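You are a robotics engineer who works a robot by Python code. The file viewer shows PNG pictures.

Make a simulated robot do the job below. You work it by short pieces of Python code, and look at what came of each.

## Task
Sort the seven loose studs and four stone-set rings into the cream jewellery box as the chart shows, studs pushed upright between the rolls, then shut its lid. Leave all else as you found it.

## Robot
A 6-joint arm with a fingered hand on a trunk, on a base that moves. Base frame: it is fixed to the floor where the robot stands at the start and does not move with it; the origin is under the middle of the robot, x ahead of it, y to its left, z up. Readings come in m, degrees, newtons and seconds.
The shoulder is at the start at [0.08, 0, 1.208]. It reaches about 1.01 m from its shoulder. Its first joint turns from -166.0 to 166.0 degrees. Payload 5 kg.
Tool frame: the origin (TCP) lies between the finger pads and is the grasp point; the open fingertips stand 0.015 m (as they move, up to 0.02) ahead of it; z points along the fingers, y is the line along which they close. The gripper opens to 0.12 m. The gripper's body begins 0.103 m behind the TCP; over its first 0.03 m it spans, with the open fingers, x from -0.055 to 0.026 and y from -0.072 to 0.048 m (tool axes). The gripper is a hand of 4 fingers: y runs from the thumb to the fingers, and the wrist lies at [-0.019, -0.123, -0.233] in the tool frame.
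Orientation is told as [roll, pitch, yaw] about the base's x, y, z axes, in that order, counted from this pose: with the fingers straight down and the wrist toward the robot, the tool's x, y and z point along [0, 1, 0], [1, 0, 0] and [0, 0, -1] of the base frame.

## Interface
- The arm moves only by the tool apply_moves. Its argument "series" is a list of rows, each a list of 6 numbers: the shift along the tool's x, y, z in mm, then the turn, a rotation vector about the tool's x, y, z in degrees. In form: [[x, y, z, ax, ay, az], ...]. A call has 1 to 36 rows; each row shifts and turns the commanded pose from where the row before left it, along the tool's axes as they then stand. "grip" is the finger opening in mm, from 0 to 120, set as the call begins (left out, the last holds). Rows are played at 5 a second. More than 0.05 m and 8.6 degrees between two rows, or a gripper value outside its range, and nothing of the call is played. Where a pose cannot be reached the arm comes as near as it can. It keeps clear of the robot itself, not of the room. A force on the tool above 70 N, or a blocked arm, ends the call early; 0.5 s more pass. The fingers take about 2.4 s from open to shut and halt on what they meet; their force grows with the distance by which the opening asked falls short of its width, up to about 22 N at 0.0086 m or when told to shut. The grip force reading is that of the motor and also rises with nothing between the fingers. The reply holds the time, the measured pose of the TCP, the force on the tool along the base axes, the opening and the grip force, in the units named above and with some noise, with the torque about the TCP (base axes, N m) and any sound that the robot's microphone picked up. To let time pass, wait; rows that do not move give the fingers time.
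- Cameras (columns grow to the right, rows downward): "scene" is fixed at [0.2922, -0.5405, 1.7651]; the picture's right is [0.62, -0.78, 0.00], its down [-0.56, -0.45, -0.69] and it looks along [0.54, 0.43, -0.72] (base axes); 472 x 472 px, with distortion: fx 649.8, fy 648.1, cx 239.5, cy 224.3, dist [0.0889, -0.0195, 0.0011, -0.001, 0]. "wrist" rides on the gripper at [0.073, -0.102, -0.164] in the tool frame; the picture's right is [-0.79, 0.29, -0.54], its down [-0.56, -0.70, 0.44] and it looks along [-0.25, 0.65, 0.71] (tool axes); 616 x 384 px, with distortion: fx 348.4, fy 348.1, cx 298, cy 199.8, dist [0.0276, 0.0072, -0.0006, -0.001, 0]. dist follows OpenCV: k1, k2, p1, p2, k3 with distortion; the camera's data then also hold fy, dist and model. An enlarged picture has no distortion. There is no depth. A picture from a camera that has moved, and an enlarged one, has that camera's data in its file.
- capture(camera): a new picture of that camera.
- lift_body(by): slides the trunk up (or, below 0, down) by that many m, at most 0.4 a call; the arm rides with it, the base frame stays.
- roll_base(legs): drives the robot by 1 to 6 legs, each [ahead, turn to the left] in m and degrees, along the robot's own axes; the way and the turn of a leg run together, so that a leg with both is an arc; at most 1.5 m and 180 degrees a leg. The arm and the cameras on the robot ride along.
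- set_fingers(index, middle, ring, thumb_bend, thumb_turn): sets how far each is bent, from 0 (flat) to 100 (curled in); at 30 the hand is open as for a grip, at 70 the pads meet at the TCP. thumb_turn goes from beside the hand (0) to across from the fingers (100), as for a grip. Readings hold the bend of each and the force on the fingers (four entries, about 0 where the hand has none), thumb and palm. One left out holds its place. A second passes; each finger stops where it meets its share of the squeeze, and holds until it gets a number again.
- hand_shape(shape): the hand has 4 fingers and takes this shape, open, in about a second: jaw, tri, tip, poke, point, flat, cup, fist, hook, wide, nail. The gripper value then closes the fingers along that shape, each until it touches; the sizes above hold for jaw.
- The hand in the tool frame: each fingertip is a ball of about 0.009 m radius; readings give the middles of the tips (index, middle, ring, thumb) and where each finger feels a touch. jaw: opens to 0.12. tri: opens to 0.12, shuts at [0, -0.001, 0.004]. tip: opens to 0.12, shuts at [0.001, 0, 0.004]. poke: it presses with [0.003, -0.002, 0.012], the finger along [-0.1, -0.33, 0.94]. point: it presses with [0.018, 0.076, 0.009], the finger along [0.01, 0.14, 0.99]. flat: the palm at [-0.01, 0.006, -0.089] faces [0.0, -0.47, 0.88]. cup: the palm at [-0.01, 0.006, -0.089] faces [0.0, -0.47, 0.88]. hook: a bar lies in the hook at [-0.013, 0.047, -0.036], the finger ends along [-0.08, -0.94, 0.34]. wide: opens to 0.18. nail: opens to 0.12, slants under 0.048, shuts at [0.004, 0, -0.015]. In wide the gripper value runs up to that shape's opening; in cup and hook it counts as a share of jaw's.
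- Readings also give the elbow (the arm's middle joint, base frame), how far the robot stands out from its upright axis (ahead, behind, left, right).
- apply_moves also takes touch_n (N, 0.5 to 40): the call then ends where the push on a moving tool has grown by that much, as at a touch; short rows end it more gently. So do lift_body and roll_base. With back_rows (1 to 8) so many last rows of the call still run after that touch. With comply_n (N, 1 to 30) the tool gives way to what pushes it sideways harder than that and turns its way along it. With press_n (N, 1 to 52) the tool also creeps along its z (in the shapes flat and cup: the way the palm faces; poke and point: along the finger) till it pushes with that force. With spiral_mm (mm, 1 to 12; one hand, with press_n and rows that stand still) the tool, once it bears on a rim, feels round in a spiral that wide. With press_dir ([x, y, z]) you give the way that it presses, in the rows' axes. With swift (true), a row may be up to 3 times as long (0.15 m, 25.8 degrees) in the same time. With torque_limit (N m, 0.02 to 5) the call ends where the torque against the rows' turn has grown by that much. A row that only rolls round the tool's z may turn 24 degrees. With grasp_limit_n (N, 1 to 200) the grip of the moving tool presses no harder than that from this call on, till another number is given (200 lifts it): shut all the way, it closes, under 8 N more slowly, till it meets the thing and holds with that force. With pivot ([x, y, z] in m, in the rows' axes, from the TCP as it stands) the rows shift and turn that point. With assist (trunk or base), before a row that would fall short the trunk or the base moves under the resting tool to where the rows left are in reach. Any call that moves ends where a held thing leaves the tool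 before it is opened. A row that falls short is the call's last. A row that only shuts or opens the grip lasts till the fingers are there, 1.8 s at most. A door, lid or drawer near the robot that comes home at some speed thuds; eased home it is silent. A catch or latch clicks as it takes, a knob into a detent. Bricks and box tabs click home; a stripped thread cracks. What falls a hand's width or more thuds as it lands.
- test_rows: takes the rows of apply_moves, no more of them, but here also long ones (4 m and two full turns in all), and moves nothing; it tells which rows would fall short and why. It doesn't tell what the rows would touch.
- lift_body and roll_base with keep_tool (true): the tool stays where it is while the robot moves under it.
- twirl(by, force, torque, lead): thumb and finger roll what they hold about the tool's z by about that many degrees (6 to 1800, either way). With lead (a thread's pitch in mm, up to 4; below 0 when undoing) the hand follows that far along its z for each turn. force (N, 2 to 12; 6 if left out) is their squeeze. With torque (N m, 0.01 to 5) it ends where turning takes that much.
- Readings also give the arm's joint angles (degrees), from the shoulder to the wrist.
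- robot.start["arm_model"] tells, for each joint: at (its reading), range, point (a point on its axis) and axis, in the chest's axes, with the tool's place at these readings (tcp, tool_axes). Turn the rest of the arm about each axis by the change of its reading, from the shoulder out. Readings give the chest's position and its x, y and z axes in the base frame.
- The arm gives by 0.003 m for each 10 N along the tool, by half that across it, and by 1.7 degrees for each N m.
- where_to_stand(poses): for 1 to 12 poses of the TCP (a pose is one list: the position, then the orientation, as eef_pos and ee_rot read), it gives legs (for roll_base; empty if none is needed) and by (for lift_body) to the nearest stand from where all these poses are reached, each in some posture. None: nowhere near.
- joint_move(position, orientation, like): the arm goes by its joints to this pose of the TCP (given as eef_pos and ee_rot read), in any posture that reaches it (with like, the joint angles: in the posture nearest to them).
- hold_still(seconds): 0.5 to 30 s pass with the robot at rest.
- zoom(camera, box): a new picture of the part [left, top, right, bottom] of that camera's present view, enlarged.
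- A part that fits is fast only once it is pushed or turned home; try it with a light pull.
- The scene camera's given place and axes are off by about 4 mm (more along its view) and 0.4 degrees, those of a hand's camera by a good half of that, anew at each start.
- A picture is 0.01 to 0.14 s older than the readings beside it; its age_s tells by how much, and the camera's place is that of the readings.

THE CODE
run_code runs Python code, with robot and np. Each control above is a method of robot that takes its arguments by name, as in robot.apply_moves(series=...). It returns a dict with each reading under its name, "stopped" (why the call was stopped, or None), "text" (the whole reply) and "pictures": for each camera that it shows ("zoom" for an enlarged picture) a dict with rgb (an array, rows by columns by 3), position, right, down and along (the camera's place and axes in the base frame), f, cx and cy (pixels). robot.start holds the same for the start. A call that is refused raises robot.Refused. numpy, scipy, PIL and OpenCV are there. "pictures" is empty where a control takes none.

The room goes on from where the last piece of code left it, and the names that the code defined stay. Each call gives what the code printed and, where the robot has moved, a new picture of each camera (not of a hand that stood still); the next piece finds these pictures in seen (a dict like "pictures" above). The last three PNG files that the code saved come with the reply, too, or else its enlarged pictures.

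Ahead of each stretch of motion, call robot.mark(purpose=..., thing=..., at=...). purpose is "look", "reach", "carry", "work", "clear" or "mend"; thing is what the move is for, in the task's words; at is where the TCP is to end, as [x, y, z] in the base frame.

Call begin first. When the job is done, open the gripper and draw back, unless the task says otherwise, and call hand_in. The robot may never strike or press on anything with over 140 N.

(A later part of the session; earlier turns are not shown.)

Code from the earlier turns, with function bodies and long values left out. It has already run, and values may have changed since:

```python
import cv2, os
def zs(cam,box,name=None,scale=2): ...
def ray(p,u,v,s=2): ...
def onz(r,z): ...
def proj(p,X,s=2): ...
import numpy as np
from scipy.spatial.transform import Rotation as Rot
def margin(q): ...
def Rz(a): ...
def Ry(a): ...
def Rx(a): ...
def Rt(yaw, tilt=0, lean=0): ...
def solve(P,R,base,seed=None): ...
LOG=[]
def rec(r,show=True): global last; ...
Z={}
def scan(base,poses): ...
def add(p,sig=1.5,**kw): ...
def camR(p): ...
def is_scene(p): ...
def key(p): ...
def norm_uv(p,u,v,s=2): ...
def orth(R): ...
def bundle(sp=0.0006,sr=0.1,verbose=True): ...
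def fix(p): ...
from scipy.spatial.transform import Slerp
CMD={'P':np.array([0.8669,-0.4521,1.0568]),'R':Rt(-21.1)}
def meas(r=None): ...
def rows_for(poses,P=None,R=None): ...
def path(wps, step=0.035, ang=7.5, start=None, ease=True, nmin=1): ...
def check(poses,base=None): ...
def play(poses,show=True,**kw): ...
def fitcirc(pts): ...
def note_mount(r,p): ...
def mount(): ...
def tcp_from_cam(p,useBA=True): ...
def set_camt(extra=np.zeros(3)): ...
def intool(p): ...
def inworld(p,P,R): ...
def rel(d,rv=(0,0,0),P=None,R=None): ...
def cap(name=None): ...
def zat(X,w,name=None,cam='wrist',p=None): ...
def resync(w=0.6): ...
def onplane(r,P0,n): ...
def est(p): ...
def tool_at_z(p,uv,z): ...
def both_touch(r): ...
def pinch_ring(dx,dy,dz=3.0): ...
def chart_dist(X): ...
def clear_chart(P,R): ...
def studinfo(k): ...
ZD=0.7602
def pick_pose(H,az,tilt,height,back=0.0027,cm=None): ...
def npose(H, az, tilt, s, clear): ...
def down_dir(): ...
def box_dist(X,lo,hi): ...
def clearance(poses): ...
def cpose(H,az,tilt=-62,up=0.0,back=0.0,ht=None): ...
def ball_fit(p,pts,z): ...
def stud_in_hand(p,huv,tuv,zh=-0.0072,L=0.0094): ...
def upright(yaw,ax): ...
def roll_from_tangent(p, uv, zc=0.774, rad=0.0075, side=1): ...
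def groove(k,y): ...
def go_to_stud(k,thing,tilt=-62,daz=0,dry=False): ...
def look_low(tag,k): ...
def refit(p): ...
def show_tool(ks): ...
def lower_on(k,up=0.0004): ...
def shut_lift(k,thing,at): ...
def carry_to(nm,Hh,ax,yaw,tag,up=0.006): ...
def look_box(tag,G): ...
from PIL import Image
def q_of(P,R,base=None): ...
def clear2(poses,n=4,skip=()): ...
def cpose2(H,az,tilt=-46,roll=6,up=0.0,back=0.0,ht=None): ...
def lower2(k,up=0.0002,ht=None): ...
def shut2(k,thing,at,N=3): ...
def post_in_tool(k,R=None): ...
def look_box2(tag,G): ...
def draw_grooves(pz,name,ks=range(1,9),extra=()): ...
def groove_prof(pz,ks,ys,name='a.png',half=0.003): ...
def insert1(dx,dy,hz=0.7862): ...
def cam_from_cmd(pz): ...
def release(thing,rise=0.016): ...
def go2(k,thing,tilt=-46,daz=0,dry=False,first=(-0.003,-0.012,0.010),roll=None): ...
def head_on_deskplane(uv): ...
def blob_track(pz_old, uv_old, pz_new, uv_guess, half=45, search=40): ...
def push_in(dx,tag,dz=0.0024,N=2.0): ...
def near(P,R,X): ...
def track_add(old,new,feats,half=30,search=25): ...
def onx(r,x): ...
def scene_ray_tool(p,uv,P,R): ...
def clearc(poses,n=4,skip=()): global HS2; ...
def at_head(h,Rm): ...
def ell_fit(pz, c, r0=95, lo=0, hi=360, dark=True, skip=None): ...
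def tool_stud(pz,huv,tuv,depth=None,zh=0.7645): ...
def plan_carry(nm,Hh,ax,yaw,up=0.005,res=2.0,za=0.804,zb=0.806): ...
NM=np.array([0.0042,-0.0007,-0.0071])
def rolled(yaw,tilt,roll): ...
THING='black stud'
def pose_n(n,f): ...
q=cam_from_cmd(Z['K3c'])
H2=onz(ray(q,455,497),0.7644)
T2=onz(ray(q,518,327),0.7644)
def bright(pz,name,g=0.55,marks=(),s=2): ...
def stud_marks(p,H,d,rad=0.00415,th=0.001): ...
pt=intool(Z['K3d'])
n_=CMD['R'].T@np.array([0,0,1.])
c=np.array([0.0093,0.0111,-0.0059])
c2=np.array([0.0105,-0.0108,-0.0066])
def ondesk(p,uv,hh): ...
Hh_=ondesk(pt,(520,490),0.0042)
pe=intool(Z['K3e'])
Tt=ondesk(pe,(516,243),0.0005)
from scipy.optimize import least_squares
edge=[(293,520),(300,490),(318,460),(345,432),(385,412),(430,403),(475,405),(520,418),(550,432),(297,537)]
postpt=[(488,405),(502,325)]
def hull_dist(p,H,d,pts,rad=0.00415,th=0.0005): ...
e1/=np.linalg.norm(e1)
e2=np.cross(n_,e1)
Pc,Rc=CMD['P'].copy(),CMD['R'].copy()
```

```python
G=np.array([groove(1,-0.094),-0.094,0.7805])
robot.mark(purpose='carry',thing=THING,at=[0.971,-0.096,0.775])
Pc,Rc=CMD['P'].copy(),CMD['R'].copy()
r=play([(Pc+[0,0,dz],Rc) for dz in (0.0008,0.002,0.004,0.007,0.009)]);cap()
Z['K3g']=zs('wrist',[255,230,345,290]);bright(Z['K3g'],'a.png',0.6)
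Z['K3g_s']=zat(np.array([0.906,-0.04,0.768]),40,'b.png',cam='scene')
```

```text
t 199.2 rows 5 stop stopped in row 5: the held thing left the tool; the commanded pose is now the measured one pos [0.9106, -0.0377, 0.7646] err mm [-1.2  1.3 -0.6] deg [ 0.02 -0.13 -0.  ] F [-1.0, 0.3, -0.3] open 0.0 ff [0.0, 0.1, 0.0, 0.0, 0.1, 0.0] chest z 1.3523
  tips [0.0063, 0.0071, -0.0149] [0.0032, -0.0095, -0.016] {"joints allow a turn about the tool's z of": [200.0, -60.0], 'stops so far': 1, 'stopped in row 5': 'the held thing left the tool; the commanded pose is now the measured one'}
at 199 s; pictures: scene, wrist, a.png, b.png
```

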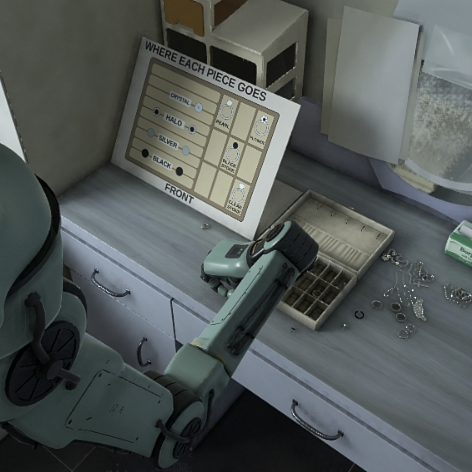

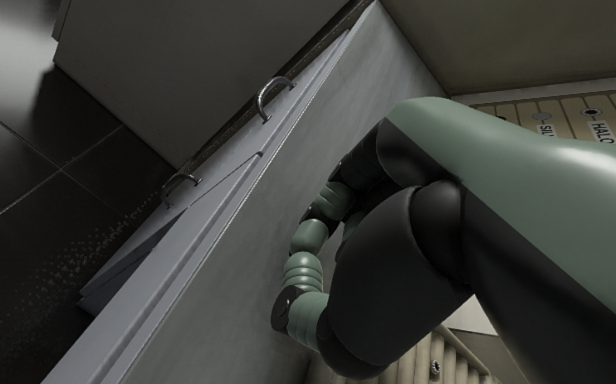

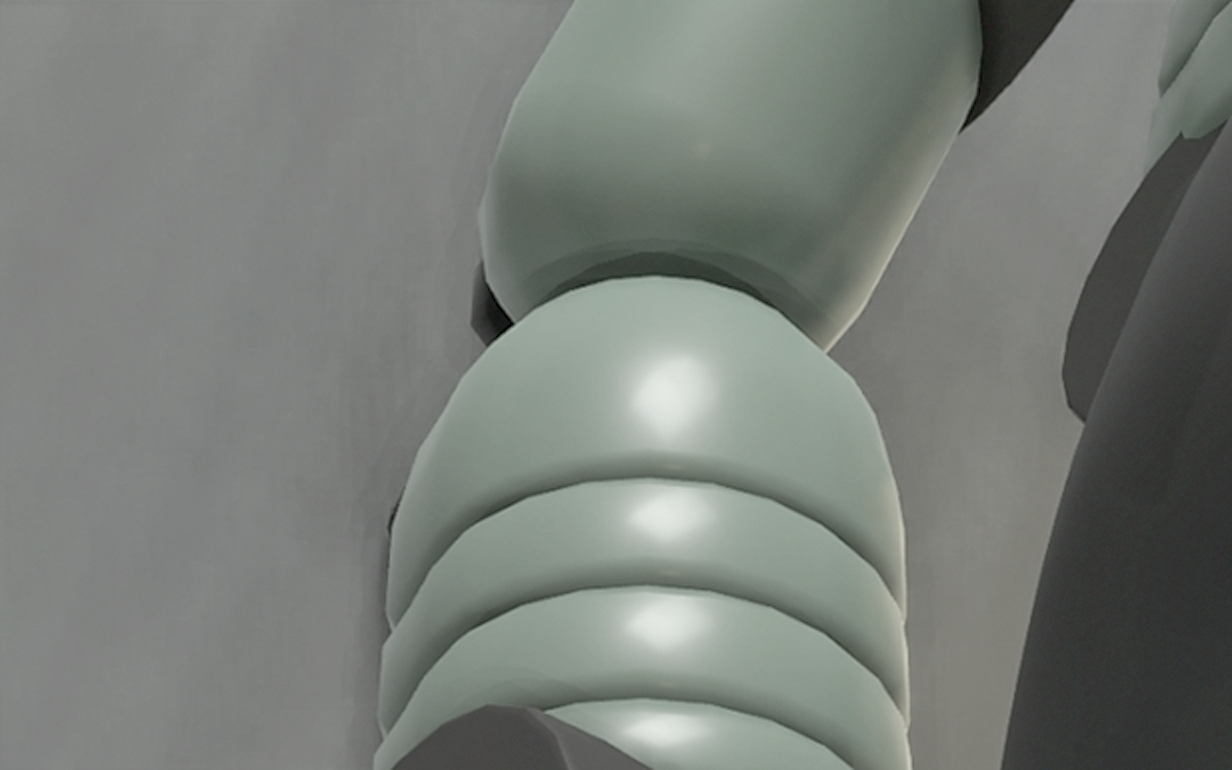

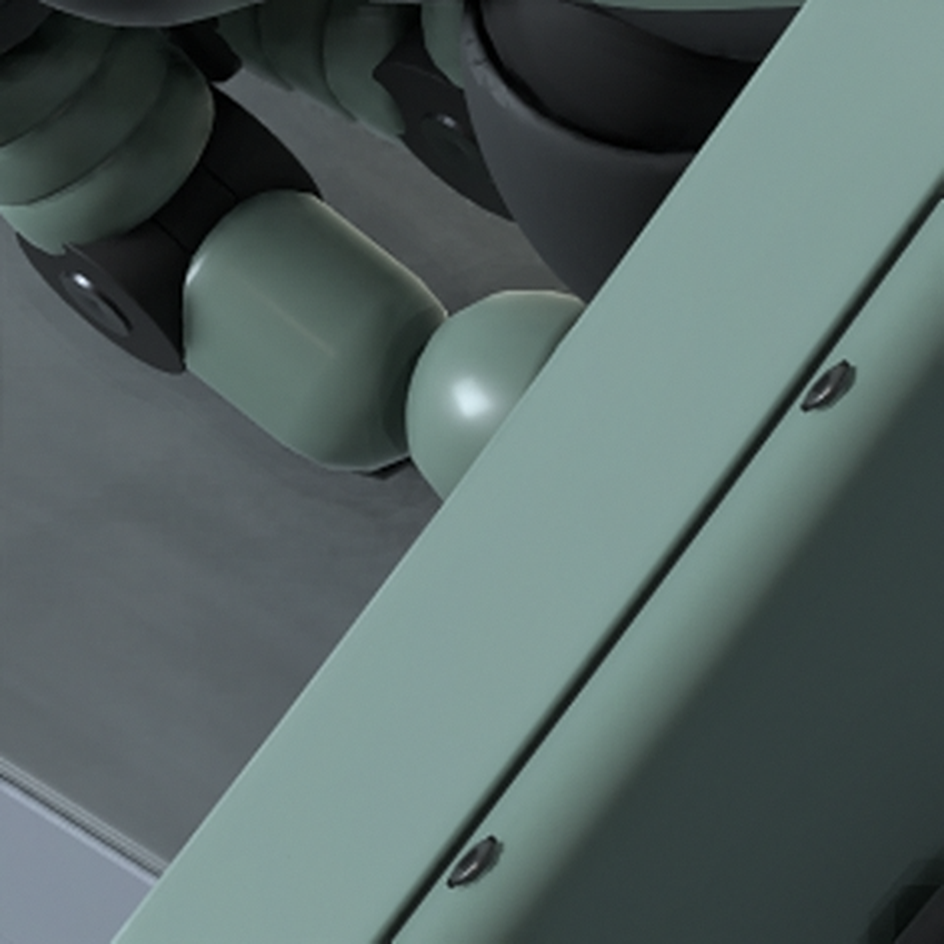

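```python
robot.mark(purpose='mend',thing=THING,at=[round(float(v),4) for v in CMD['P']])
resync(0.6)
Pc,Rc=CMD['P'].copy(),CMD['R'].copy()
r=play([(Pc+[0,0,0.001],Rc)],grip=22);cap()
Z['K4a']=zs('wrist',[250,235,340,295]);bright(Z['K4a'],'a.png',0.6)
Z['K4a_s']=zat(np.array([0.906,-0.04,0.768]),40,'b.png',cam='scene')
```

```text
t 199.9 rows 1 stop None pos [0.9112, -0.0374, 0.7645] err mm [ 0.7  0.1 -0.7] deg [ 0.01 -0.02  0.02] F [-0.2, -0.5, 0.0] open 0.0205 ff [0.1, 0.0, 0.0, 0.0, 0.0, 0.1] chest z 1.3523
  tips [0.0041, 0.0186, -0.0153] [0.0033, -0.0203, -0.0161] {"joints allow a turn about the tool's z of": [200.0, -60.0], 'stops so far': 1}
at 200 s; pictures: scene, wrist, a.png, b.png
```

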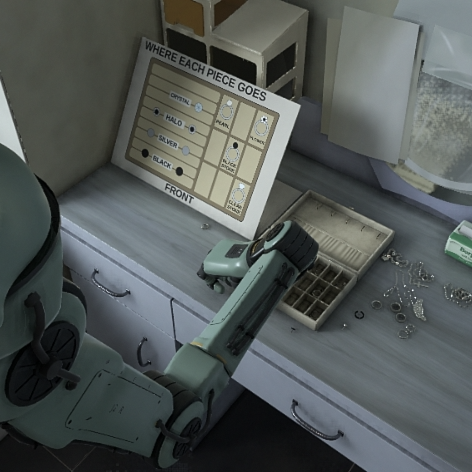

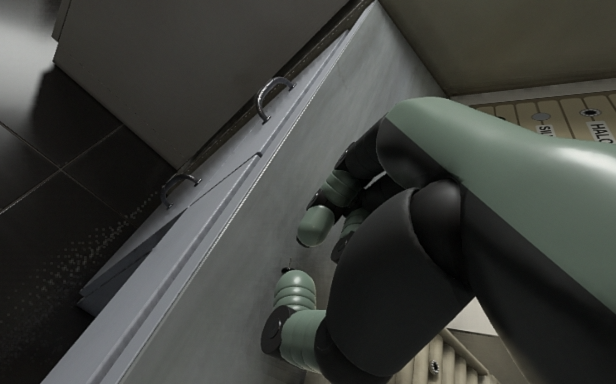

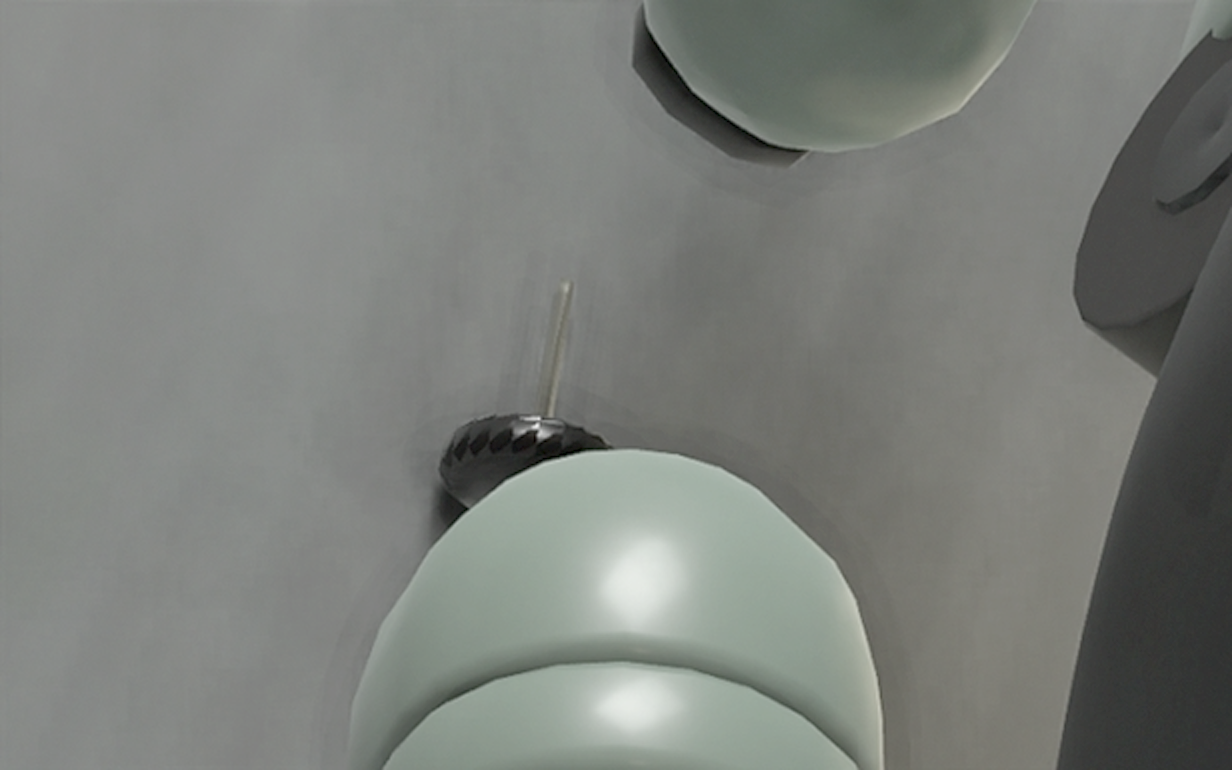

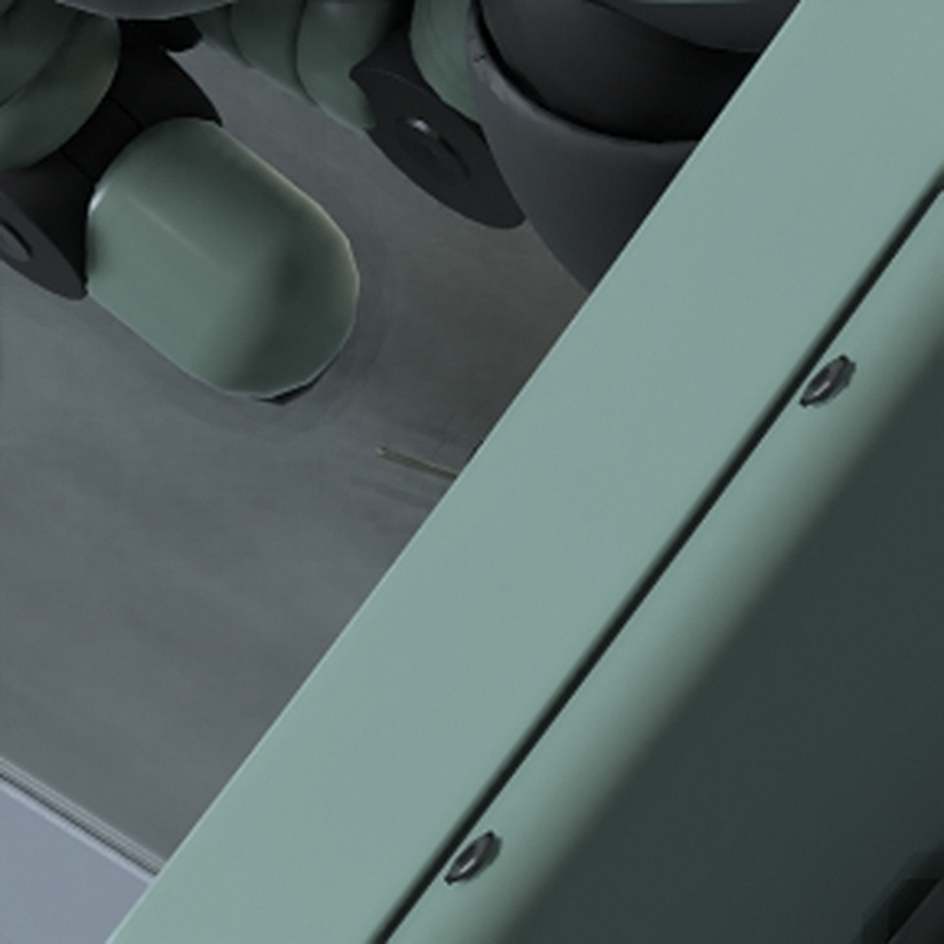

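```python
for i,l in enumerate(LOG):
    if l['clock']<60: continue
    t=l.get('touch')
    ts='' if not t else ' T '+str([None if x is None else [round(v*1e3,1) for v in x] for x in (t[0],t[3])])
    ft=np.array(l['fingertips'])*1e3
    print(i,l['clock'],np.round(l['eef_pos'],3),np.round(l['ee_rot']).astype(int),'o',round(l['opening']*1e3,1),'ff',l['finger forces'][0],l['finger forces'][4],'Fz',l['ft_force'][2],ts,(str(np.round(ft[0],1))+str(np.round(ft[3],1))) if t else '', 'STOP' if l['stopped'] else '')
```

```text
o 0.0 ff 7.6 3.8 Fz 3.2  T [[8.1, 4.1, -5.8], [4.2, -4.7, -7.6]] [  6.    9.  -14.1][  2.9 -11.2 -15.7] 
51 95.5 [ 0.929 -0.338  0.792] [-62   0 107] o 0.0 ff 3.9 3.4 Fz 0.0  T [[5.3, 3.4, -6.8], [4.7, -5.8, -6.3]] [  4.6   8.9 -13.7][  2.9 -11.2 -15.7] 
52 98.2 [ 1.004 -0.095  0.786] [ 4 -4 80] o 0.0 ff 3.3 3.2 Fz -0.9  T [[5.5, 2.0, -6.4], [4.9, -4.9, -7.8]] [  4.6   8.9 -13.7][  2.9 -11.2 -15.7] 
53 99.2 [ 1.003 -0.094  0.78 ] [ 4 -4 80] o 0.0 ff 3.3 3.3 Fz 0.4  T [[4.5, 3.3, -6.1], [4.6, -5.2, -5.8]] [  4.6   8.9 -13.7][  2.9 -11.2 -15.7] 
54 100.7 [ 1.002 -0.095  0.774] [ 4 -4 80] o 0.5 ff 4.1 6.6 Fz 3.2  T [[5.2, 3.1, -6.7], [1.7, -7.5, -7.1]] [  4.6   8.9 -13.7][  2.9 -11.2 -15.7] 
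55 102.7 [ 1.003 -0.095  0.776] [ 4 -4 80] o 9.6 ff 0.0 2.5 Fz 2.5  T [None, [-1.5, -12.8, -5.9]] [  5.3  14.2 -13.7][  3.  -17.2 -16.1] 
56 105.3 [ 0.932 -0.309  0.774] [-62   0  77] o 11.3 ff 0.0 0.1 Fz -0.4   
57 106.2 [ 0.936 -0.31   0.766] [-62   0  77] o 11.3 ff 0.0 0.0 Fz 0.0   
58 108.2 [ 0.936 -0.31   0.766] [-62   0  77] o 0.0 ff 3.9 2.7 Fz 1.8  T [[6.8, 2.0, -9.5], [4.7, -5.2, -7.1]] [  5.2   8.2 -14.3][  1.2 -12.2 -16.8] 
59 109.5 [ 0.937 -0.309  0.793] [-62   0  77] o 0.0 ff 2.6 2.5 Fz 0.3  T [[6.6, 2.5, -10.2], [5.5, -6.0, -6.9]] [  5.2   8.2 -14.3][  1.2 -12.2 -16.8] 
60 112.0 [ 0.972 -0.094  0.786] [ 4  7 82] o 0.0 ff 0.0 0.0 Fz 0.3   
61 114.5 [ 0.958 -0.369  0.767] [-46  -4  85] o 11.2 ff 0.1 0.1 Fz 0.1   
62 115.3 [ 0.961 -0.369  0.763] [-46  -4  85] o 11.5 ff 0.0 0.7 Fz 0.7  T [None, [9.5, -10.0, -6.9]] [  5.3  14.4 -15. ][  2.4 -15.9 -16.6] 
63 117.3 [ 0.961 -0.37   0.763] [-46  -4  85] o 1.3 ff 5.4 3.0 Fz 3.2  T [[7.3, 4.0, -5.6], [5.3, -5.0, -6.1]] [  5.7   9.5 -13.9][  2.5 -11.  -16. ] 
64 118.4 [ 0.961 -0.369  0.782] [-46  -4  85] o 0.8 ff 3.0 2.9 Fz 0.6  T [[3.8, 4.4, -5.7], [5.4, -5.0, -5.4]] [  5.7   9.5 -13.9][  2.5 -11.  -16. ] 
65 121.8 [ 1.03  -0.033  0.786] [19  0 50] o 0.8 ff 2.9 2.8 Fz 0.3  T [[3.5, 3.8, -6.5], [4.3, -5.0, -6.1]] [  5.7   9.5 -13.9][  2.5 -11.  -16. ] 
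66 123.0 [ 1.027 -0.033  0.779] [20  0 50] o 0.8 ff 2.9 2.8 Fz -0.5  T [[4.5, 3.9, -6.4], [5.1, -5.3, -5.9]] [  5.7   9.5 -13.9][  2.5 -11.  -16. ] 
67 124.0 [ 1.029 -0.034  0.774] [19  0 50] o 0.9 ff 4.7 3.5 Fz 1.8  T [[3.8, 3.0, -6.3], [5.3, -4.0, -7.0]] [  5.3   9.7 -14. ][  2.5 -11.  -16. ] 
68 126.7 [ 1.028 -0.033  0.788] [19  0 50] o 8.8 ff 0.1 0.0 Fz 0.4   
69 129.8 [ 0.915 -0.421  0.766] [-46  -4  96] o 11.0 ff 0.0 0.0 Fz 0.0   
70 130.8 [ 0.912 -0.425  0.763] [-46  -4  96] o 11.0 ff 0.0 0.0 Fz -0.7   
71 131.6 [ 0.914 -0.423  0.762] [-46  -4  96] o 11.0 ff 0.1 0.9 Fz 1.1  T [None, [10.3, -10.2, -7.2]] [  5.5  14.8 -14.2][  3.  -16.5 -15.9] 
72 133.1 [ 0.914 -0.424  0.764] [-46  -4  96] o 1.0 ff 4.7 2.3 Fz 2.6  T [[7.3, 3.0, -5.7], [4.4, -5.4, -6.9]] [  5.8   8.8 -13.1][  2.8 -11.6 -17. ] 
73 134.2 [ 0.915 -0.424  0.784] [-46  -4  96] o 0.9 ff 2.7 2.8 Fz -0.5  T [[3.8, 3.0, -6.2], [3.8, -5.0, -8.1]] [  5.8   8.8 -13.1][  2.8 -11.6 -17. ] 
74 137.9 [ 1.029 -0.096  0.784] [20  0 40] o 0.9 ff 2.6 2.6 Fz 0.1  T [[2.9, 3.3, -5.4], [4.1, -5.4, -7.1]] [  5.8   8.8 -13.1][  2.8 -11.6 -17. ] 
75 139.0 [ 1.03  -0.097  0.777] [20  0 40] o 0.9 ff 2.6 2.6 Fz 0.6  T [[3.7, 2.9, -5.6], [4.1, -6.2, -6.6]] [  5.8   8.8 -13.1][  2.8 -11.6 -17. ] 
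76 140.2 [ 1.03  -0.095  0.775] [20  0 40] o 1.0 ff 5.8 3.8 Fz 2.5  T [[1.5, 2.7, -6.5], [3.5, -6.2, -6.8]] [  5.8   8.8 -13.1][  2.8 -11.6 -17. ] 
77 142.8 [ 1.029 -0.097  0.788] [20  0 40] o 9.4 ff 0.0 0.0 Fz 0.3   
78 146.0 [ 0.997 -0.285  0.767] [-46  -4 112] o 10.9 ff 0.0 0.1 Fz 0.1   
79 146.9 [ 0.996 -0.284  0.764] [-46  -4 112] o 10.9 ff 0.0 0.0 Fz 0.0   
80 147.6 [ 0.995 -0.284  0.762] [-46  -4 112] o 11.2 ff 0.5 1.4 Fz 2.0  T [[8.9, 9.0, -5.7], [9.1, -9.8, -6.7]] [  4.6  15.4 -14.2][  1.8 -16.4 -16.6] 
81 149.1 [ 0.995 -0.282  0.764] [-46  -4 112] o 1.4 ff 7.0 2.6 Fz 4.4  T [[7.4, 4.2, -6.5], [4.9, -5.0, -6.8]] [  5.   10.  -13.8][  3.4 -11.4 -17.4] 
82 150.3 [ 0.994 -0.284  0.783] [-46  -4 112] o 0.6 ff 3.6 3.4 Fz -0.3  T [[3.8, 2.9, -5.9], [4.3, -4.8, -7.3]] [  4.5   9.1 -13.3][  3.4 -11.4 -17.4] 
83 153.4 [ 0.994 -0.033  0.785] [19  0 55] o 0.6 ff 3.4 3.3 Fz 0.4  T [[3.8, 4.5, -6.5], [5.2, -5.4, -6.5]] [  4.5   9.1 -13.3][  3.4 -11.4 -17.4] 
84 154.6 [ 1.    -0.032  0.777] [19  0 55] o 0.6 ff 3.3 3.4 Fz 0.4  T [[4.6, 3.6, -6.4], [4.5, -4.7, -7.2]] [  4.5   9.1 -13.3][  3.4 -11.4 -17.4] 
85 155.4 [ 0.997 -0.032  0.776] [19  0 55] o 0.6 ff 3.4 3.3 Fz -0.3  T [[4.1, 2.8, -5.8], [4.8, -4.2, -7.0]] [  4.5   9.1 -13.3][  3.4 -11.4 -17.4] 
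86 156.5 [ 0.999 -0.033  0.774] [19  0 55] o 1.1 ff 5.8 3.8 Fz 3.2  T [[2.9, 2.9, -7.2], [5.0, -5.7, -7.3]] [  4.5   9.1 -13.3][  3.4 -11.4 -17.4] 
87 159.0 [ 0.998 -0.033  0.78 ] [19  0 55] o 9.4 ff 0.1 0.1 Fz 0.7   
88 160.6 [ 0.996 -0.031  0.777] [19  0 55] o 0.0 ff 0.1 0.1 Fz -1.3   
89 161.9 [ 0.996 -0.03   0.774] [19  0 55] o 0.0 ff 4.9 0.0 Fz 5.5  T [[2.0, 30.3, -15.0], None] [  5.9   7.4 -15.4][  1.5  -7.6 -16.8] 
90 163.0 [ 0.996 -0.029  0.812] [19  0 55] o 0.0 ff 0.0 0.0 Fz -0.1   
91 166.1 [ 0.9   -0.108  0.77 ] [-46  -4 143] o 11.7 ff 0.1 0.0 Fz -0.1   
92 167.2 [ 0.897 -0.105  0.763] [-46  -4 143] o 11.7 ff 0.0 0.1 Fz 0.2   
93 167.9 [ 0.897 -0.106  0.763] [-46  -4 143] o 11.8 ff 0.1 0.7 Fz 1.2  T [None, [9.3, -9.6, -7.1]] [  4.9  15.8 -14.5][  1.9 -16.  -17.2] 
94 169.5 [ 0.894 -0.107  0.764] [-46  -4 143] o 1.2 ff 5.4 2.8 Fz 3.1  T [[7.1, 3.8, -5.4], [4.9, -5.2, -7.7]] [  4.5  10.3 -13.7][  3.  -11.  -15.9] 
95 172.4 [ 0.906 -0.104  0.762] [-26  -4  70] o 0.8 ff 2.4 2.3 Fz -0.4  T [[5.1, 3.1, -6.1], [5.4, -4.3, -6.5]] [  4.7   8.8 -14. ][  3.  -11.  -15.9] 
96 173.1 [ 0.907 -0.104  0.76 ] [-26  -4  70] o 1.6 ff 4.1 3.6 Fz 2.0  T [[2.9, 3.2, -7.0], [4.3, -5.2, -6.8]] [  5.1  10.  -14.4][  3.2 -10.7 -17.4] 
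97 174.9 [ 0.907 -0.103  0.759] [-26  -4  70] o 12.2 ff 0.0 0.0 Fz 0.4   
98 176.1 [ 0.908 -0.106  0.769] [-46  -4  70] o 12.2 ff 0.0 0.0 Fz -0.4   
99 177.1 [ 0.907 -0.106  0.763] [-46  -4  64] o 12.3 ff 0.0 0.6 Fz 1.0  T [None, [9.3, -10.6, -7.1]] [  3.9  15.7 -15.2][  1.6 -15.9 -16.7] 
100 177.8 [ 0.908 -0.104  0.763] [-46  -4  64] o 12.3 ff 0.1 1.8 Fz 2.0  T [None, [10.4, -10.4, -7.4]] [  3.9  15.7 -15.2][  3.5 -15.7 -16.9] 
101 178.7 [ 0.91  -0.106  0.763] [-46  -4  64] o 12.3 ff 0.0 0.6 Fz 1.3  T [None, [10.0, -9.5, -6.6]] [  3.9  15.7 -15.2][  3.2 -15.5 -15.8] 
102 179.6 [ 0.91  -0.106  0.763] [-46  -4  64] o 12.4 ff 0.1 2.3 Fz 2.5  T [None, [9.4, -10.0, -7.5]] [  3.9  15.7 -15.2][  2.6 -16.1 -16.9] 
103 181.1 [ 0.91  -0.106  0.763] [-46  -4  64] o 1.4 ff 5.4 3.7 Fz 3.1  T [[5.9, 2.8, -6.1], [3.7, -4.5, -8.0]] [  5.1  10.3 -14.8][  2.9 -11.1 -15.8] 
104 182.2 [ 0.908 -0.106  0.782] [-46  -4  64] o 0.7 ff 2.8 2.7 Fz 0.1  T [[3.4, 3.6, -6.4], [3.9, -4.8, -6.9]] [  4.3   9.2 -14.1][  2.6 -12.3 -16. ] 
105 184.4 [ 0.952 -0.055  0.799] [ 6 -1 66] o 0.0 ff 0.1 0.0 Fz -0.7   STOP
106 186.3 [ 0.941 -0.044  0.769] [-30  -1  90] o 13.7 ff 0.0 0.0 Fz 0.2   
107 187.3 [ 0.942 -0.046  0.759] [-30  -1  90] o 14.3 ff 1.0 0.0 Fz 0.2  T [[9.1, 11.1, -6.4], None] [  4.4  16.  -14.6][  1.9 -17.2 -16.5] 
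108 189.3 [ 0.942 -0.046  0.76 ] [-30  -1  90] o 0.0 ff 5.9 3.3 Fz 1.7  T [[6.8, 4.5, -6.7], [6.7, -3.9, -8.1]] [  4.9   9.2 -15.2][  2.6 -10.2 -16.9] 
109 190.7 [ 0.918 -0.044  0.762] [-30  -1  90] o 0.0 ff 2.7 1.8 Fz 0.8  T [[8.0, 0.2, -9.3], [7.1, -1.6, -9.0]] [  5.9   6.4 -15.2][  3.4  -9.3 -17.3] 
110 193.6 [ 0.919 -0.045  0.774] [-30  -1  90] o 16.6 ff 0.0 0.0 Fz 0.5   
111 195.0 [ 0.914 -0.039  0.759] [-8 -2 95] o 16.6 ff 0.1 0.1 Fz 0.2   
112 195.9 [ 0.911 -0.04   0.755] [-8 -2 95] o 13.6 ff 2.0 0.2 Fz 2.1  T [[9.3, 11.1, -5.9], [10.5, -10.8, -6.6]] [  3.6  15.9 -14.7][  2.4 -17.6 -16.4] 
113 197.6 [ 0.911 -0.039  0.756] [-8 -2 95] o 1.4 ff 3.4 3.2 Fz 2.6  T [[4.7, 1.1, -8.1], [3.7, -4.5, -7.3]] [  5.5   8.1 -14.7][  3.5 -10.8 -16.7] 
114 199.2 [ 0.911 -0.038  0.765] [-8 -2 95] o 0.0 ff 0.0 0.1 Fz -0.3   STOP
115 199.9 [ 0.911 -0.037  0.764] [-8 -2 95] o 20.5 ff 0.1 0.0 Fz 0.0
at 200 s; pictures: none, as the robot has not moved
```

```python
resync(0.6)
def fit_stud(p,edge,tip,postpt,H0,az0,dips=(0,10,22),zc=0.7643,L=9.4):
    out=[]
    for dipd in dips:
        def mod(x):
            H=np.array([H0[0]+x[0]*1e-3,H0[1]+x[1]*1e-3,zc]);a=np.radians(x[2]);dp=np.radians(dipd)
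            return H,np.array([np.cos(a)*np.cos(dp),np.sin(a)*np.cos(dp),-np.sin(dp)])
        def f(x):
            H,d=mod(x);a,b=proj(p,H),proj(p,H+x[3]*1e-3*d);nn=np.array([-(b-a)[1],(b-a)[0]]);nn/=np.linalg.norm(nn)
            return np.r_[hull_dist(p,H,d,edge,0.004,0.0004),b-tip,[(np.array(w)-a)@nn for w in postpt]]
        s=least_squares(lambda y:f(y-[50,50,0,0]),[50,50,az0,L],diff_step=1e-3,x_scale=[1,1,5,1]);x=s.x-[50,50,0,0];H,d=mod(x)
        print('dip',dipd,'H',H,'az %.1f L %.1f rms %.1f'%(x[2],x[3],np.sqrt(np.mean(s.fun**2))));out.append((H,x[2],d))
    return out
q=cam_from_cmd(Z['K4a'])
H0=onz(ray(q,533,478),0.7643)
o=fit_stud(q,[(440,465),(448,440),(465,422),(500,414),(540,416),(575,425),(600,438),(445,485),(465,507)],(568,284),[(549,415),(558,350)],H0,100)
ps=fix(Z['K4a_s']);print('scene tip',onz(ray(ps,378,452),0.7643),onz(ray(ps,455,475),0.7643))
for yaw in (140,150,155,160):
  for x in (0.897,0.900):
    R=rolled(yaw,-3,-2);P=np.array([x,-0.040,ZD+0.001])-R@NM
    print('twist end',yaw,x,q_of(P,R),clearc([(P,R)],4,[('ib','desk'),('tb','desk'),('ib-idip','desk'),('tb-tip','desk')]))
for yaw in (45,55,65):
  for tilt in (-4,-10):
    R=rolled(yaw,tilt,0);P=np.array([0.898,-0.040,ZD+0.001])-R@NM
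    print('rim',yaw,tilt,q_of(P,R),clear2([(P,R)],4,[('ib','desk'),('tb','desk'),('ib-idip','desk'),('tb-tip','desk')]))
```

```text
dip 0 H [ 0.9079 -0.0398  0.7643] az 102.3 L 9.4 rms 4.8
dip 10 H [ 0.9081 -0.0401  0.7643] az 96.6 L 11.3 rms 2.6
dip 22 H [ 0.9084 -0.0405  0.7643] az 87.7 L 15.7 rms 6.5
scene tip [ 0.9062 -0.0308  0.7643] [ 0.9083 -0.0373  0.7643]
twist end 140 0.897 ([-31.0, 31.0, 60.0, 30.0, -111.0, -125.0], 4) [('idip/desk', 6.6), ('tip-tmcp/front', 6.6), ('tip/desk', 8.7), ('tip/front', 9.9)]
twist end 140 0.9 ([-31.0, 32.0, 59.0, 30.0, -110.0, -125.0], 5) [('tip-tmcp/front', 3.8), ('idip/desk', 6.6), ('tip/front', 6.9), ('tip/desk', 8.7)]
twist end 150 0.897 ([-33.0, 34.0, 55.0, 27.0, -113.0, -134.0], 2) [('tip-tmcp/front', 3.1), ('idip/desk', 6.6), ('tip/front', 6.7), ('tip/desk', 8.7)]
twist end 150 0.9 ([-33.0, 34.0, 54.0, 26.0, -113.0, -135.0], 2) [('tip-tmcp/front', 0.4), ('tip/front', 3.7), ('idip/desk', 6.6), ('tip-tmcp/rolls', 8.4)]
twist end 155 0.897 ([-33.0, 35.0, 53.0, 25.0, -114.0, -139.0], 1) [('tip-tmcp/front', 1.7), ('tip/front', 5.4), ('idip/desk', 6.6), ('tip/desk', 8.7)]
twist end 155 0.9 ([-33.0, 36.0, 52.0, 25.0, -114.0, -139.0], 1) [('tip-tmcp/front', -1.0), ('tip/front', 2.4), ('idip/desk', 6.6), ('tip-tmcp/rolls', 7.3)]
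twist end 160 0.897 ([-34.0, 36.0, 52.0, 23.0, -115.0, -143.0], 0) [('tip-tmcp/front', 0.6), ('tip/front', 4.4), ('idip/desk', 6.6), ('tip/desk', 8.7)]
twist end 160 0.9 ([-34.0, 37.0, 50.0, 22.0, -115.0, -144.0], 0) [('tip-tmcp/front', -2.0), ('tip/front', 1.4), ('tip-tmcp/rolls', 6.3), ('idip/desk', 6.6)]
rim 45 -4 ([-32.0, 4.0, 99.0, 18.0, -71.0, -37.0], 44) [('mpip/front', -4.4), ('rpip/front', 2.3), ('ipip/front', 3.0), ('ipip/left', 3.0)]
rim 45 -10 ([-34.0, 2.0, 101.0, 12.0, -67.0, -36.0], 46) [('mpip/front', -1.5), ('ipip/front', 4.8), ('ipip/left', 4.8), ('rpip/front', 6.0)]
rim 55 -4 ([-29.0, 6.0, 96.0, 24.0, -74.0, -49.0], 41) [('mpip/front', -1.6), ('rpip/front', 2.3), ('mpip/left', 3.8), ('mpip/rolls', 6.7)]
rim 55 -10 ([-32.0, 4.0, 99.0, 20.0, -70.0, -49.0], 45) [('mpip/front', 1.6), ('mpip/left', 4.8), ('rpip/front', 6.1), ('idip/desk', 7.1)]
rim 65 -4 ([-28.0, 9.0, 93.0, 29.0, -79.0, -59.0], 36) [('rpip/front', 2.3), ('mpip/front', 2.7), ('mpip/left', 3.6), ('idip/desk', 7.3)]
rim 65 -10 ([-30.0, 6.0, 97.0, 26.0, -75.0, -61.0], 40) [('mpip/front', 6.1), ('rpip/front', 6.3), ('mpip/left', 6.4), ('idip/desk', 7.1)]
at 200 s; pictures: none, as the robot has not moved
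```

```python
s=robot.capture(camera='scene')['pictures']['scene'];print('left ring',onz(ray(fix(s),410,452),0.763))
zz=zs('scene',[150,190,270,310],'a.png')
SD=[('ib','desk'),('tb','desk'),('ib-idip','desk'),('tb-tip','desk')]
for y in (0.018,0.024,0.03):
  for yaw in (5,15):
    for tilt in (-3,-8):
        R=rolled(yaw,tilt,0);P=np.array([0.908,y,ZD+0.001])-R@NM
        print('rim',y,yaw,tilt,q_of(P,R),clear2([(P,R)],3,SD))
for tilt in (-20,-30,-40):
  for roll in (0,-6):
    R=rolled(0,tilt,roll);P=np.array([groove(1,-0.036),-0.038,0.786])-R@np.array([0.0045,-0.001,-0.009])
    print('place',tilt,roll,q_of(P,R),clearc([(P,R)],5))
```

```text
left ring [1.0284 0.1269 0.763 ]
rim 0.018 5 -3 ([-50.0, 6.0, 96.0, -17.0, -70.0, 24.0], 45) [('mpip/left', -6.3), ('mpip/front', -6.0), ('rpip/front', 1.8)]
rim 0.018 5 -8 ([-52.0, 7.0, 95.0, -22.0, -72.0, 24.0], 43) [('mpip/left', -3.8), ('mpip/front', -3.6), ('rpip/front', 5.0)]
rim 0.018 15 -3 ([-47.0, 6.0, 97.0, -10.0, -67.0, 11.0], 48) [('mpip/left', -0.8), ('mpip/front', -0.2), ('rpip/front', 1.7)]
rim 0.018 15 -8 ([-49.0, 6.0, 96.0, -15.0, -68.0, 12.0], 47) [('mpip/left', 2.2), ('mpip/front', 2.5), ('rpip/front', 4.8)]
rim 0.024 5 -3 ([-50.0, 7.0, 96.0, -18.0, -70.0, 24.0], 45) [('mpip/left', -2.3), ('mpip/front', -2.2), ('rpip/front', 1.8)]
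rim 0.024 5 -8 ([-53.0, 8.0, 94.0, -23.0, -72.0, 25.0], 43) [('mpip/left', 0.7), ('mpip/front', 0.8), ('rpip/front', 5.0)]
rim 0.024 15 -3 ([-47.0, 6.0, 97.0, -10.0, -67.0, 11.0], 48) [('rpip/front', 1.7), ('rpip/left', 1.7), ('mpip/left', 4.8)]
rim 0.024 15 -8 ([-50.0, 7.0, 96.0, -16.0, -68.0, 13.0], 47) [('rpip/front', 4.8), ('rpip/left', 4.8), ('idip/desk', 7.2)]
rim 0.03 5 -3 ([-51.0, 7.0, 95.0, -18.0, -70.0, 25.0], 45) [('rpip/front', 1.8), ('rpip/left', 1.8), ('mpip/left', 3.2)]
rim 0.03 5 -8 ([-53.0, 8.0, 94.0, -23.0, -72.0, 26.0], 43) [('rpip/front', 5.0), ('rpip/left', 5.0), ('mpip/left', 6.2)]
rim 0.03 15 -3 ([-48.0, 6.0, 96.0, -10.0, -67.0, 12.0], 48) [('rpip/front', 1.7), ('rpip/left', 1.7), ('idip/desk', 7.4)]
rim 0.03 15 -8 ([-51.0, 7.0, 95.0, -16.0, -68.0, 13.0], 47) [('rpip/front', 5.1), ('rpip/left', 5.1), ('idip/desk', 7.2)]
place -20 0 ([-49.0, 15.0, 88.0, -32.0, -76.0, 21.0], 39) [('tb-tip/front', -0.2), ('tb/front', 0.3), ('ib/rolls', 1.0), ('ib-idip/rolls', 3.7), ('tb/rolls', 4.5)]
place -20 -6 ([-47.0, 18.0, 85.0, -29.0, -81.0, 17.0], 34) [('ib/rolls', -0.1), ('tb/front', 1.6), ('tb-tip/front', 1.7), ('ib-idip/rolls', 2.0), ('tb/rolls', 5.6)]
place -30 0 ([-52.0, 17.0, 82.0, -42.0, -79.0, 22.0], 36) [('tb-tip/front', -0.7), ('tb/front', 0.0), ('ib/rolls', 0.5), ('ib-idip/rolls', 3.0), ('tb/rolls', 4.2)]
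place -30 -6 ([-51.0, 20.0, 79.0, -38.0, -83.0, 17.0], 32) [('ib/rolls', -0.6), ('tb-tip/front', 1.2), ('ib-idip/rolls', 1.3), ('tb/front', 1.3), ('idip/rolls', 5.1)]
place -40 0 ([-56.0, 20.0, 74.0, -51.0, -81.0, 23.0], 34) [('tb-tip/front', -1.4), ('tb/front', -0.4), ('ib/rolls', -0.1), ('ib-idip/rolls', 2.2), ('tb/rolls', 3.6)]
place -40 -6 ([-54.0, 23.0, 72.0, -47.0, -84.0, 18.0], 31) [('ib/rolls', -1.2), ('ib-idip/rolls', 0.4), ('tb-tip/front', 0.4), ('tb/front', 0.9), ('idip/rolls', 3.6)]
at 200 s; pictures: a.png
```

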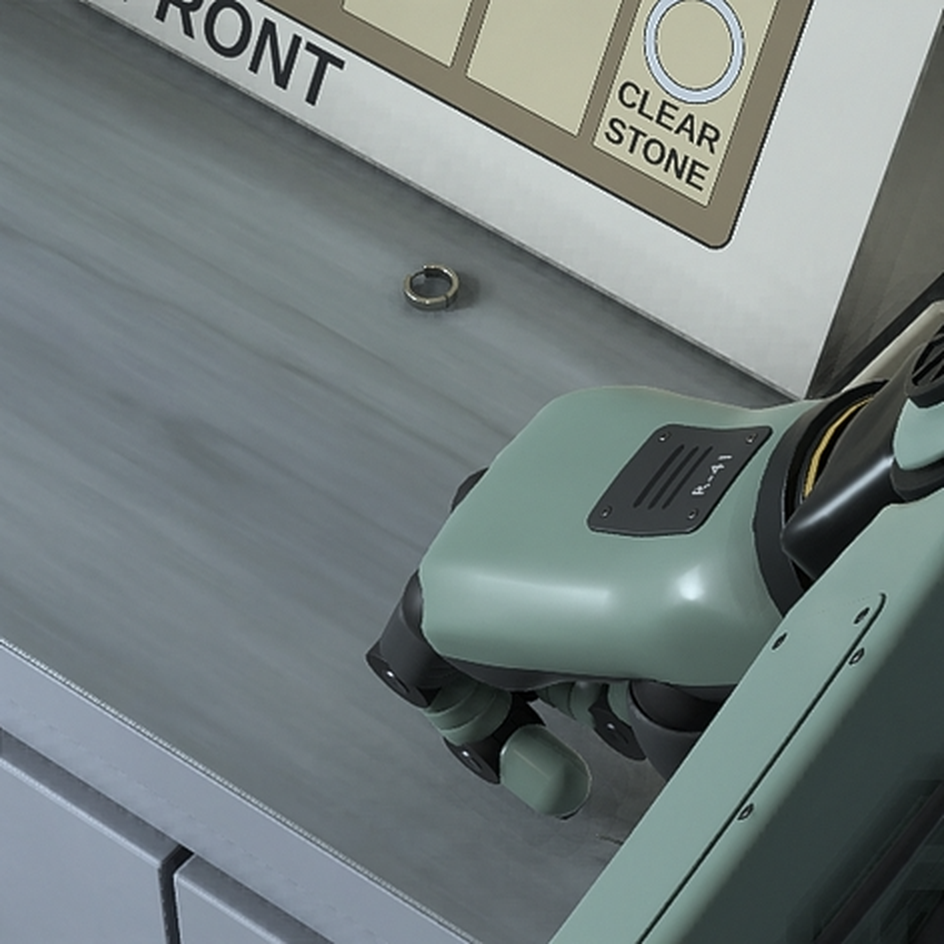

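```python
H4=o[0][0];print(CMD['P'])
R=rolled(102,-8,0.5);Ht=np.array([0.0048,-0.0035,-0.0088])
tg=H4-R@Ht;print(tg)
Pc,Rc=CMD['P'].copy(),CMD['R'].copy();sl=Slerp([0,1],Rot.from_matrix([Rc,R]))
robot.mark(purpose='mend',thing=THING,at=[0.912,0.03,0.7565])
r=play([(Pc+(tg-Pc)*[a,a,f],sl(a).as_matrix()) for a,f in ((0.5,0.2),(0.95,0.55),(1,0.88),(1,1))],grip=15);cap()
Z['K4b']=zs('wrist',[255,230,345,290]);bright(Z['K4b'],'a.png',0.6,marks=stud_marks(intool(Z['K4b']),Ht,[0,1,0],0.004,0.0004))
```

```text
[ 0.9108 -0.0374  0.7646]
[ 0.913  -0.0351  0.7563]
t 201.2 rows 4 stop None pos [0.9121, -0.0359, 0.7559] err mm [-0.9 -0.8 -0.4] deg [-0.1  -0.02  0.1 ] F [-1.0, 0.0, -0.3] open 0.0165 ff [0.1, 0.0, 0.1, 0.1, 0.1, 0.0] chest z 1.3523
  tips [0.0045, 0.0169, -0.0149] [0.0025, -0.0186, -0.0175] {"joints allow a turn about the tool's z of": [210.0, -70.0], 'stops so far': 1}
at 201 s; pictures: scene, wrist, a.png
```

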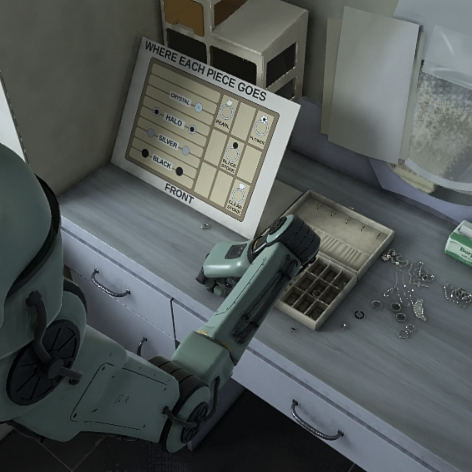

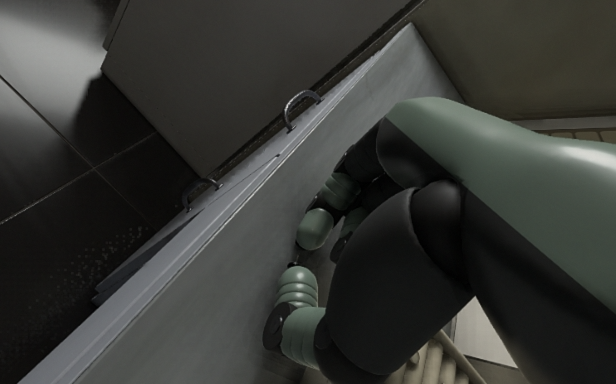

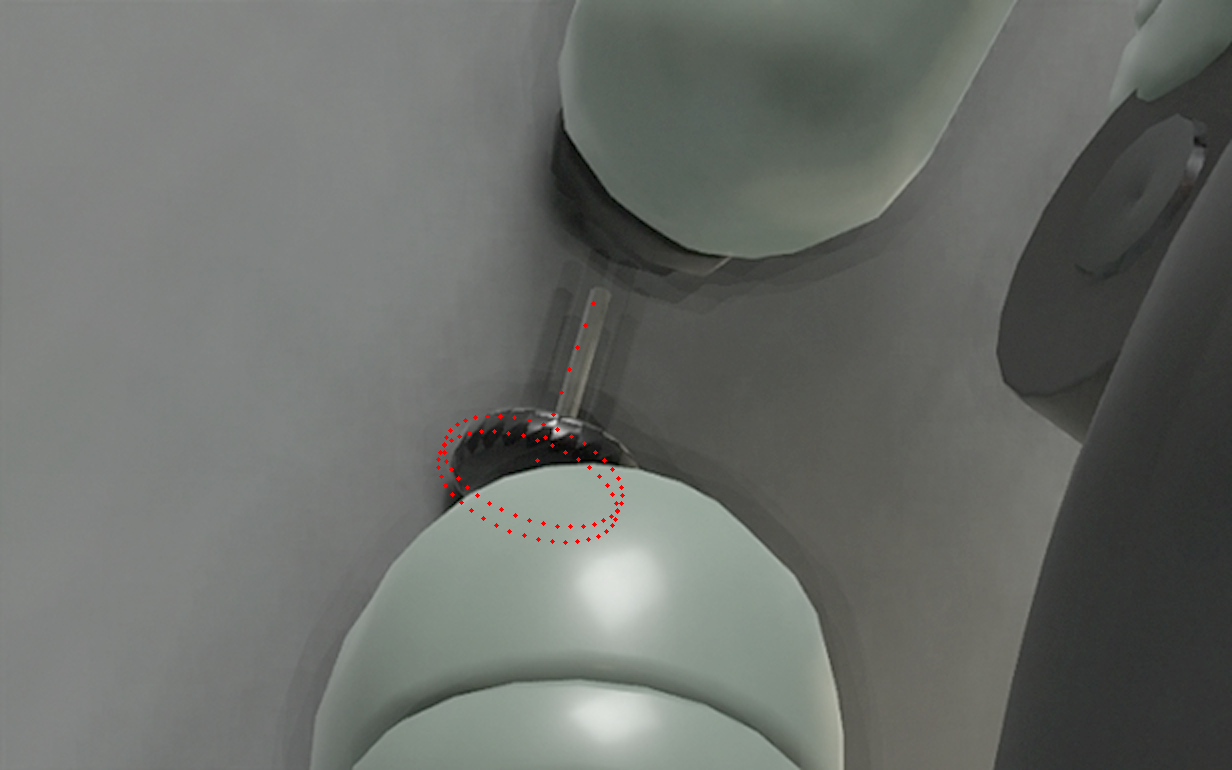

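```python
Pc,Rc=CMD['P'].copy(),CMD['R'].copy()
r=play([(Pc,Rc)]*5,grip=0,grasp_limit_n=2);cap()
Z['K4c']=zs('wrist',[255,230,345,290]);bright(Z['K4c'],'a.png',0.6)
Z['K4c_s']=zat(np.array([0.908,-0.038,0.765]),40,'b.png',cam='scene')
```

```text
t 202.9 rows 5 stop None pos [0.9122, -0.036, 0.756] err mm [-0.8 -0.9 -0.3] deg [-0.1  -0.02 -0.  ] F [-0.5, 0.4, 1.2] open 0.0001 ff [2.9, 0.1, 0.0, 0.0, 2.1, 0.0] chest z 1.3523
  tips [0.0059, 0.0083, -0.0152] [0.0021, -0.0124, -0.0162] {'mean force': [0.02, 0.16, 0.91], 'touch': [[0.0082, 0.0026, -0.0078], None, None, [0.0084, -0.0059, -0.0084]], "joints allow a turn about the tool's z of": [210.0, -70.0], 'stops so far': 1}
at 203 s; pictures: scene, wrist, a.png, b.png
```

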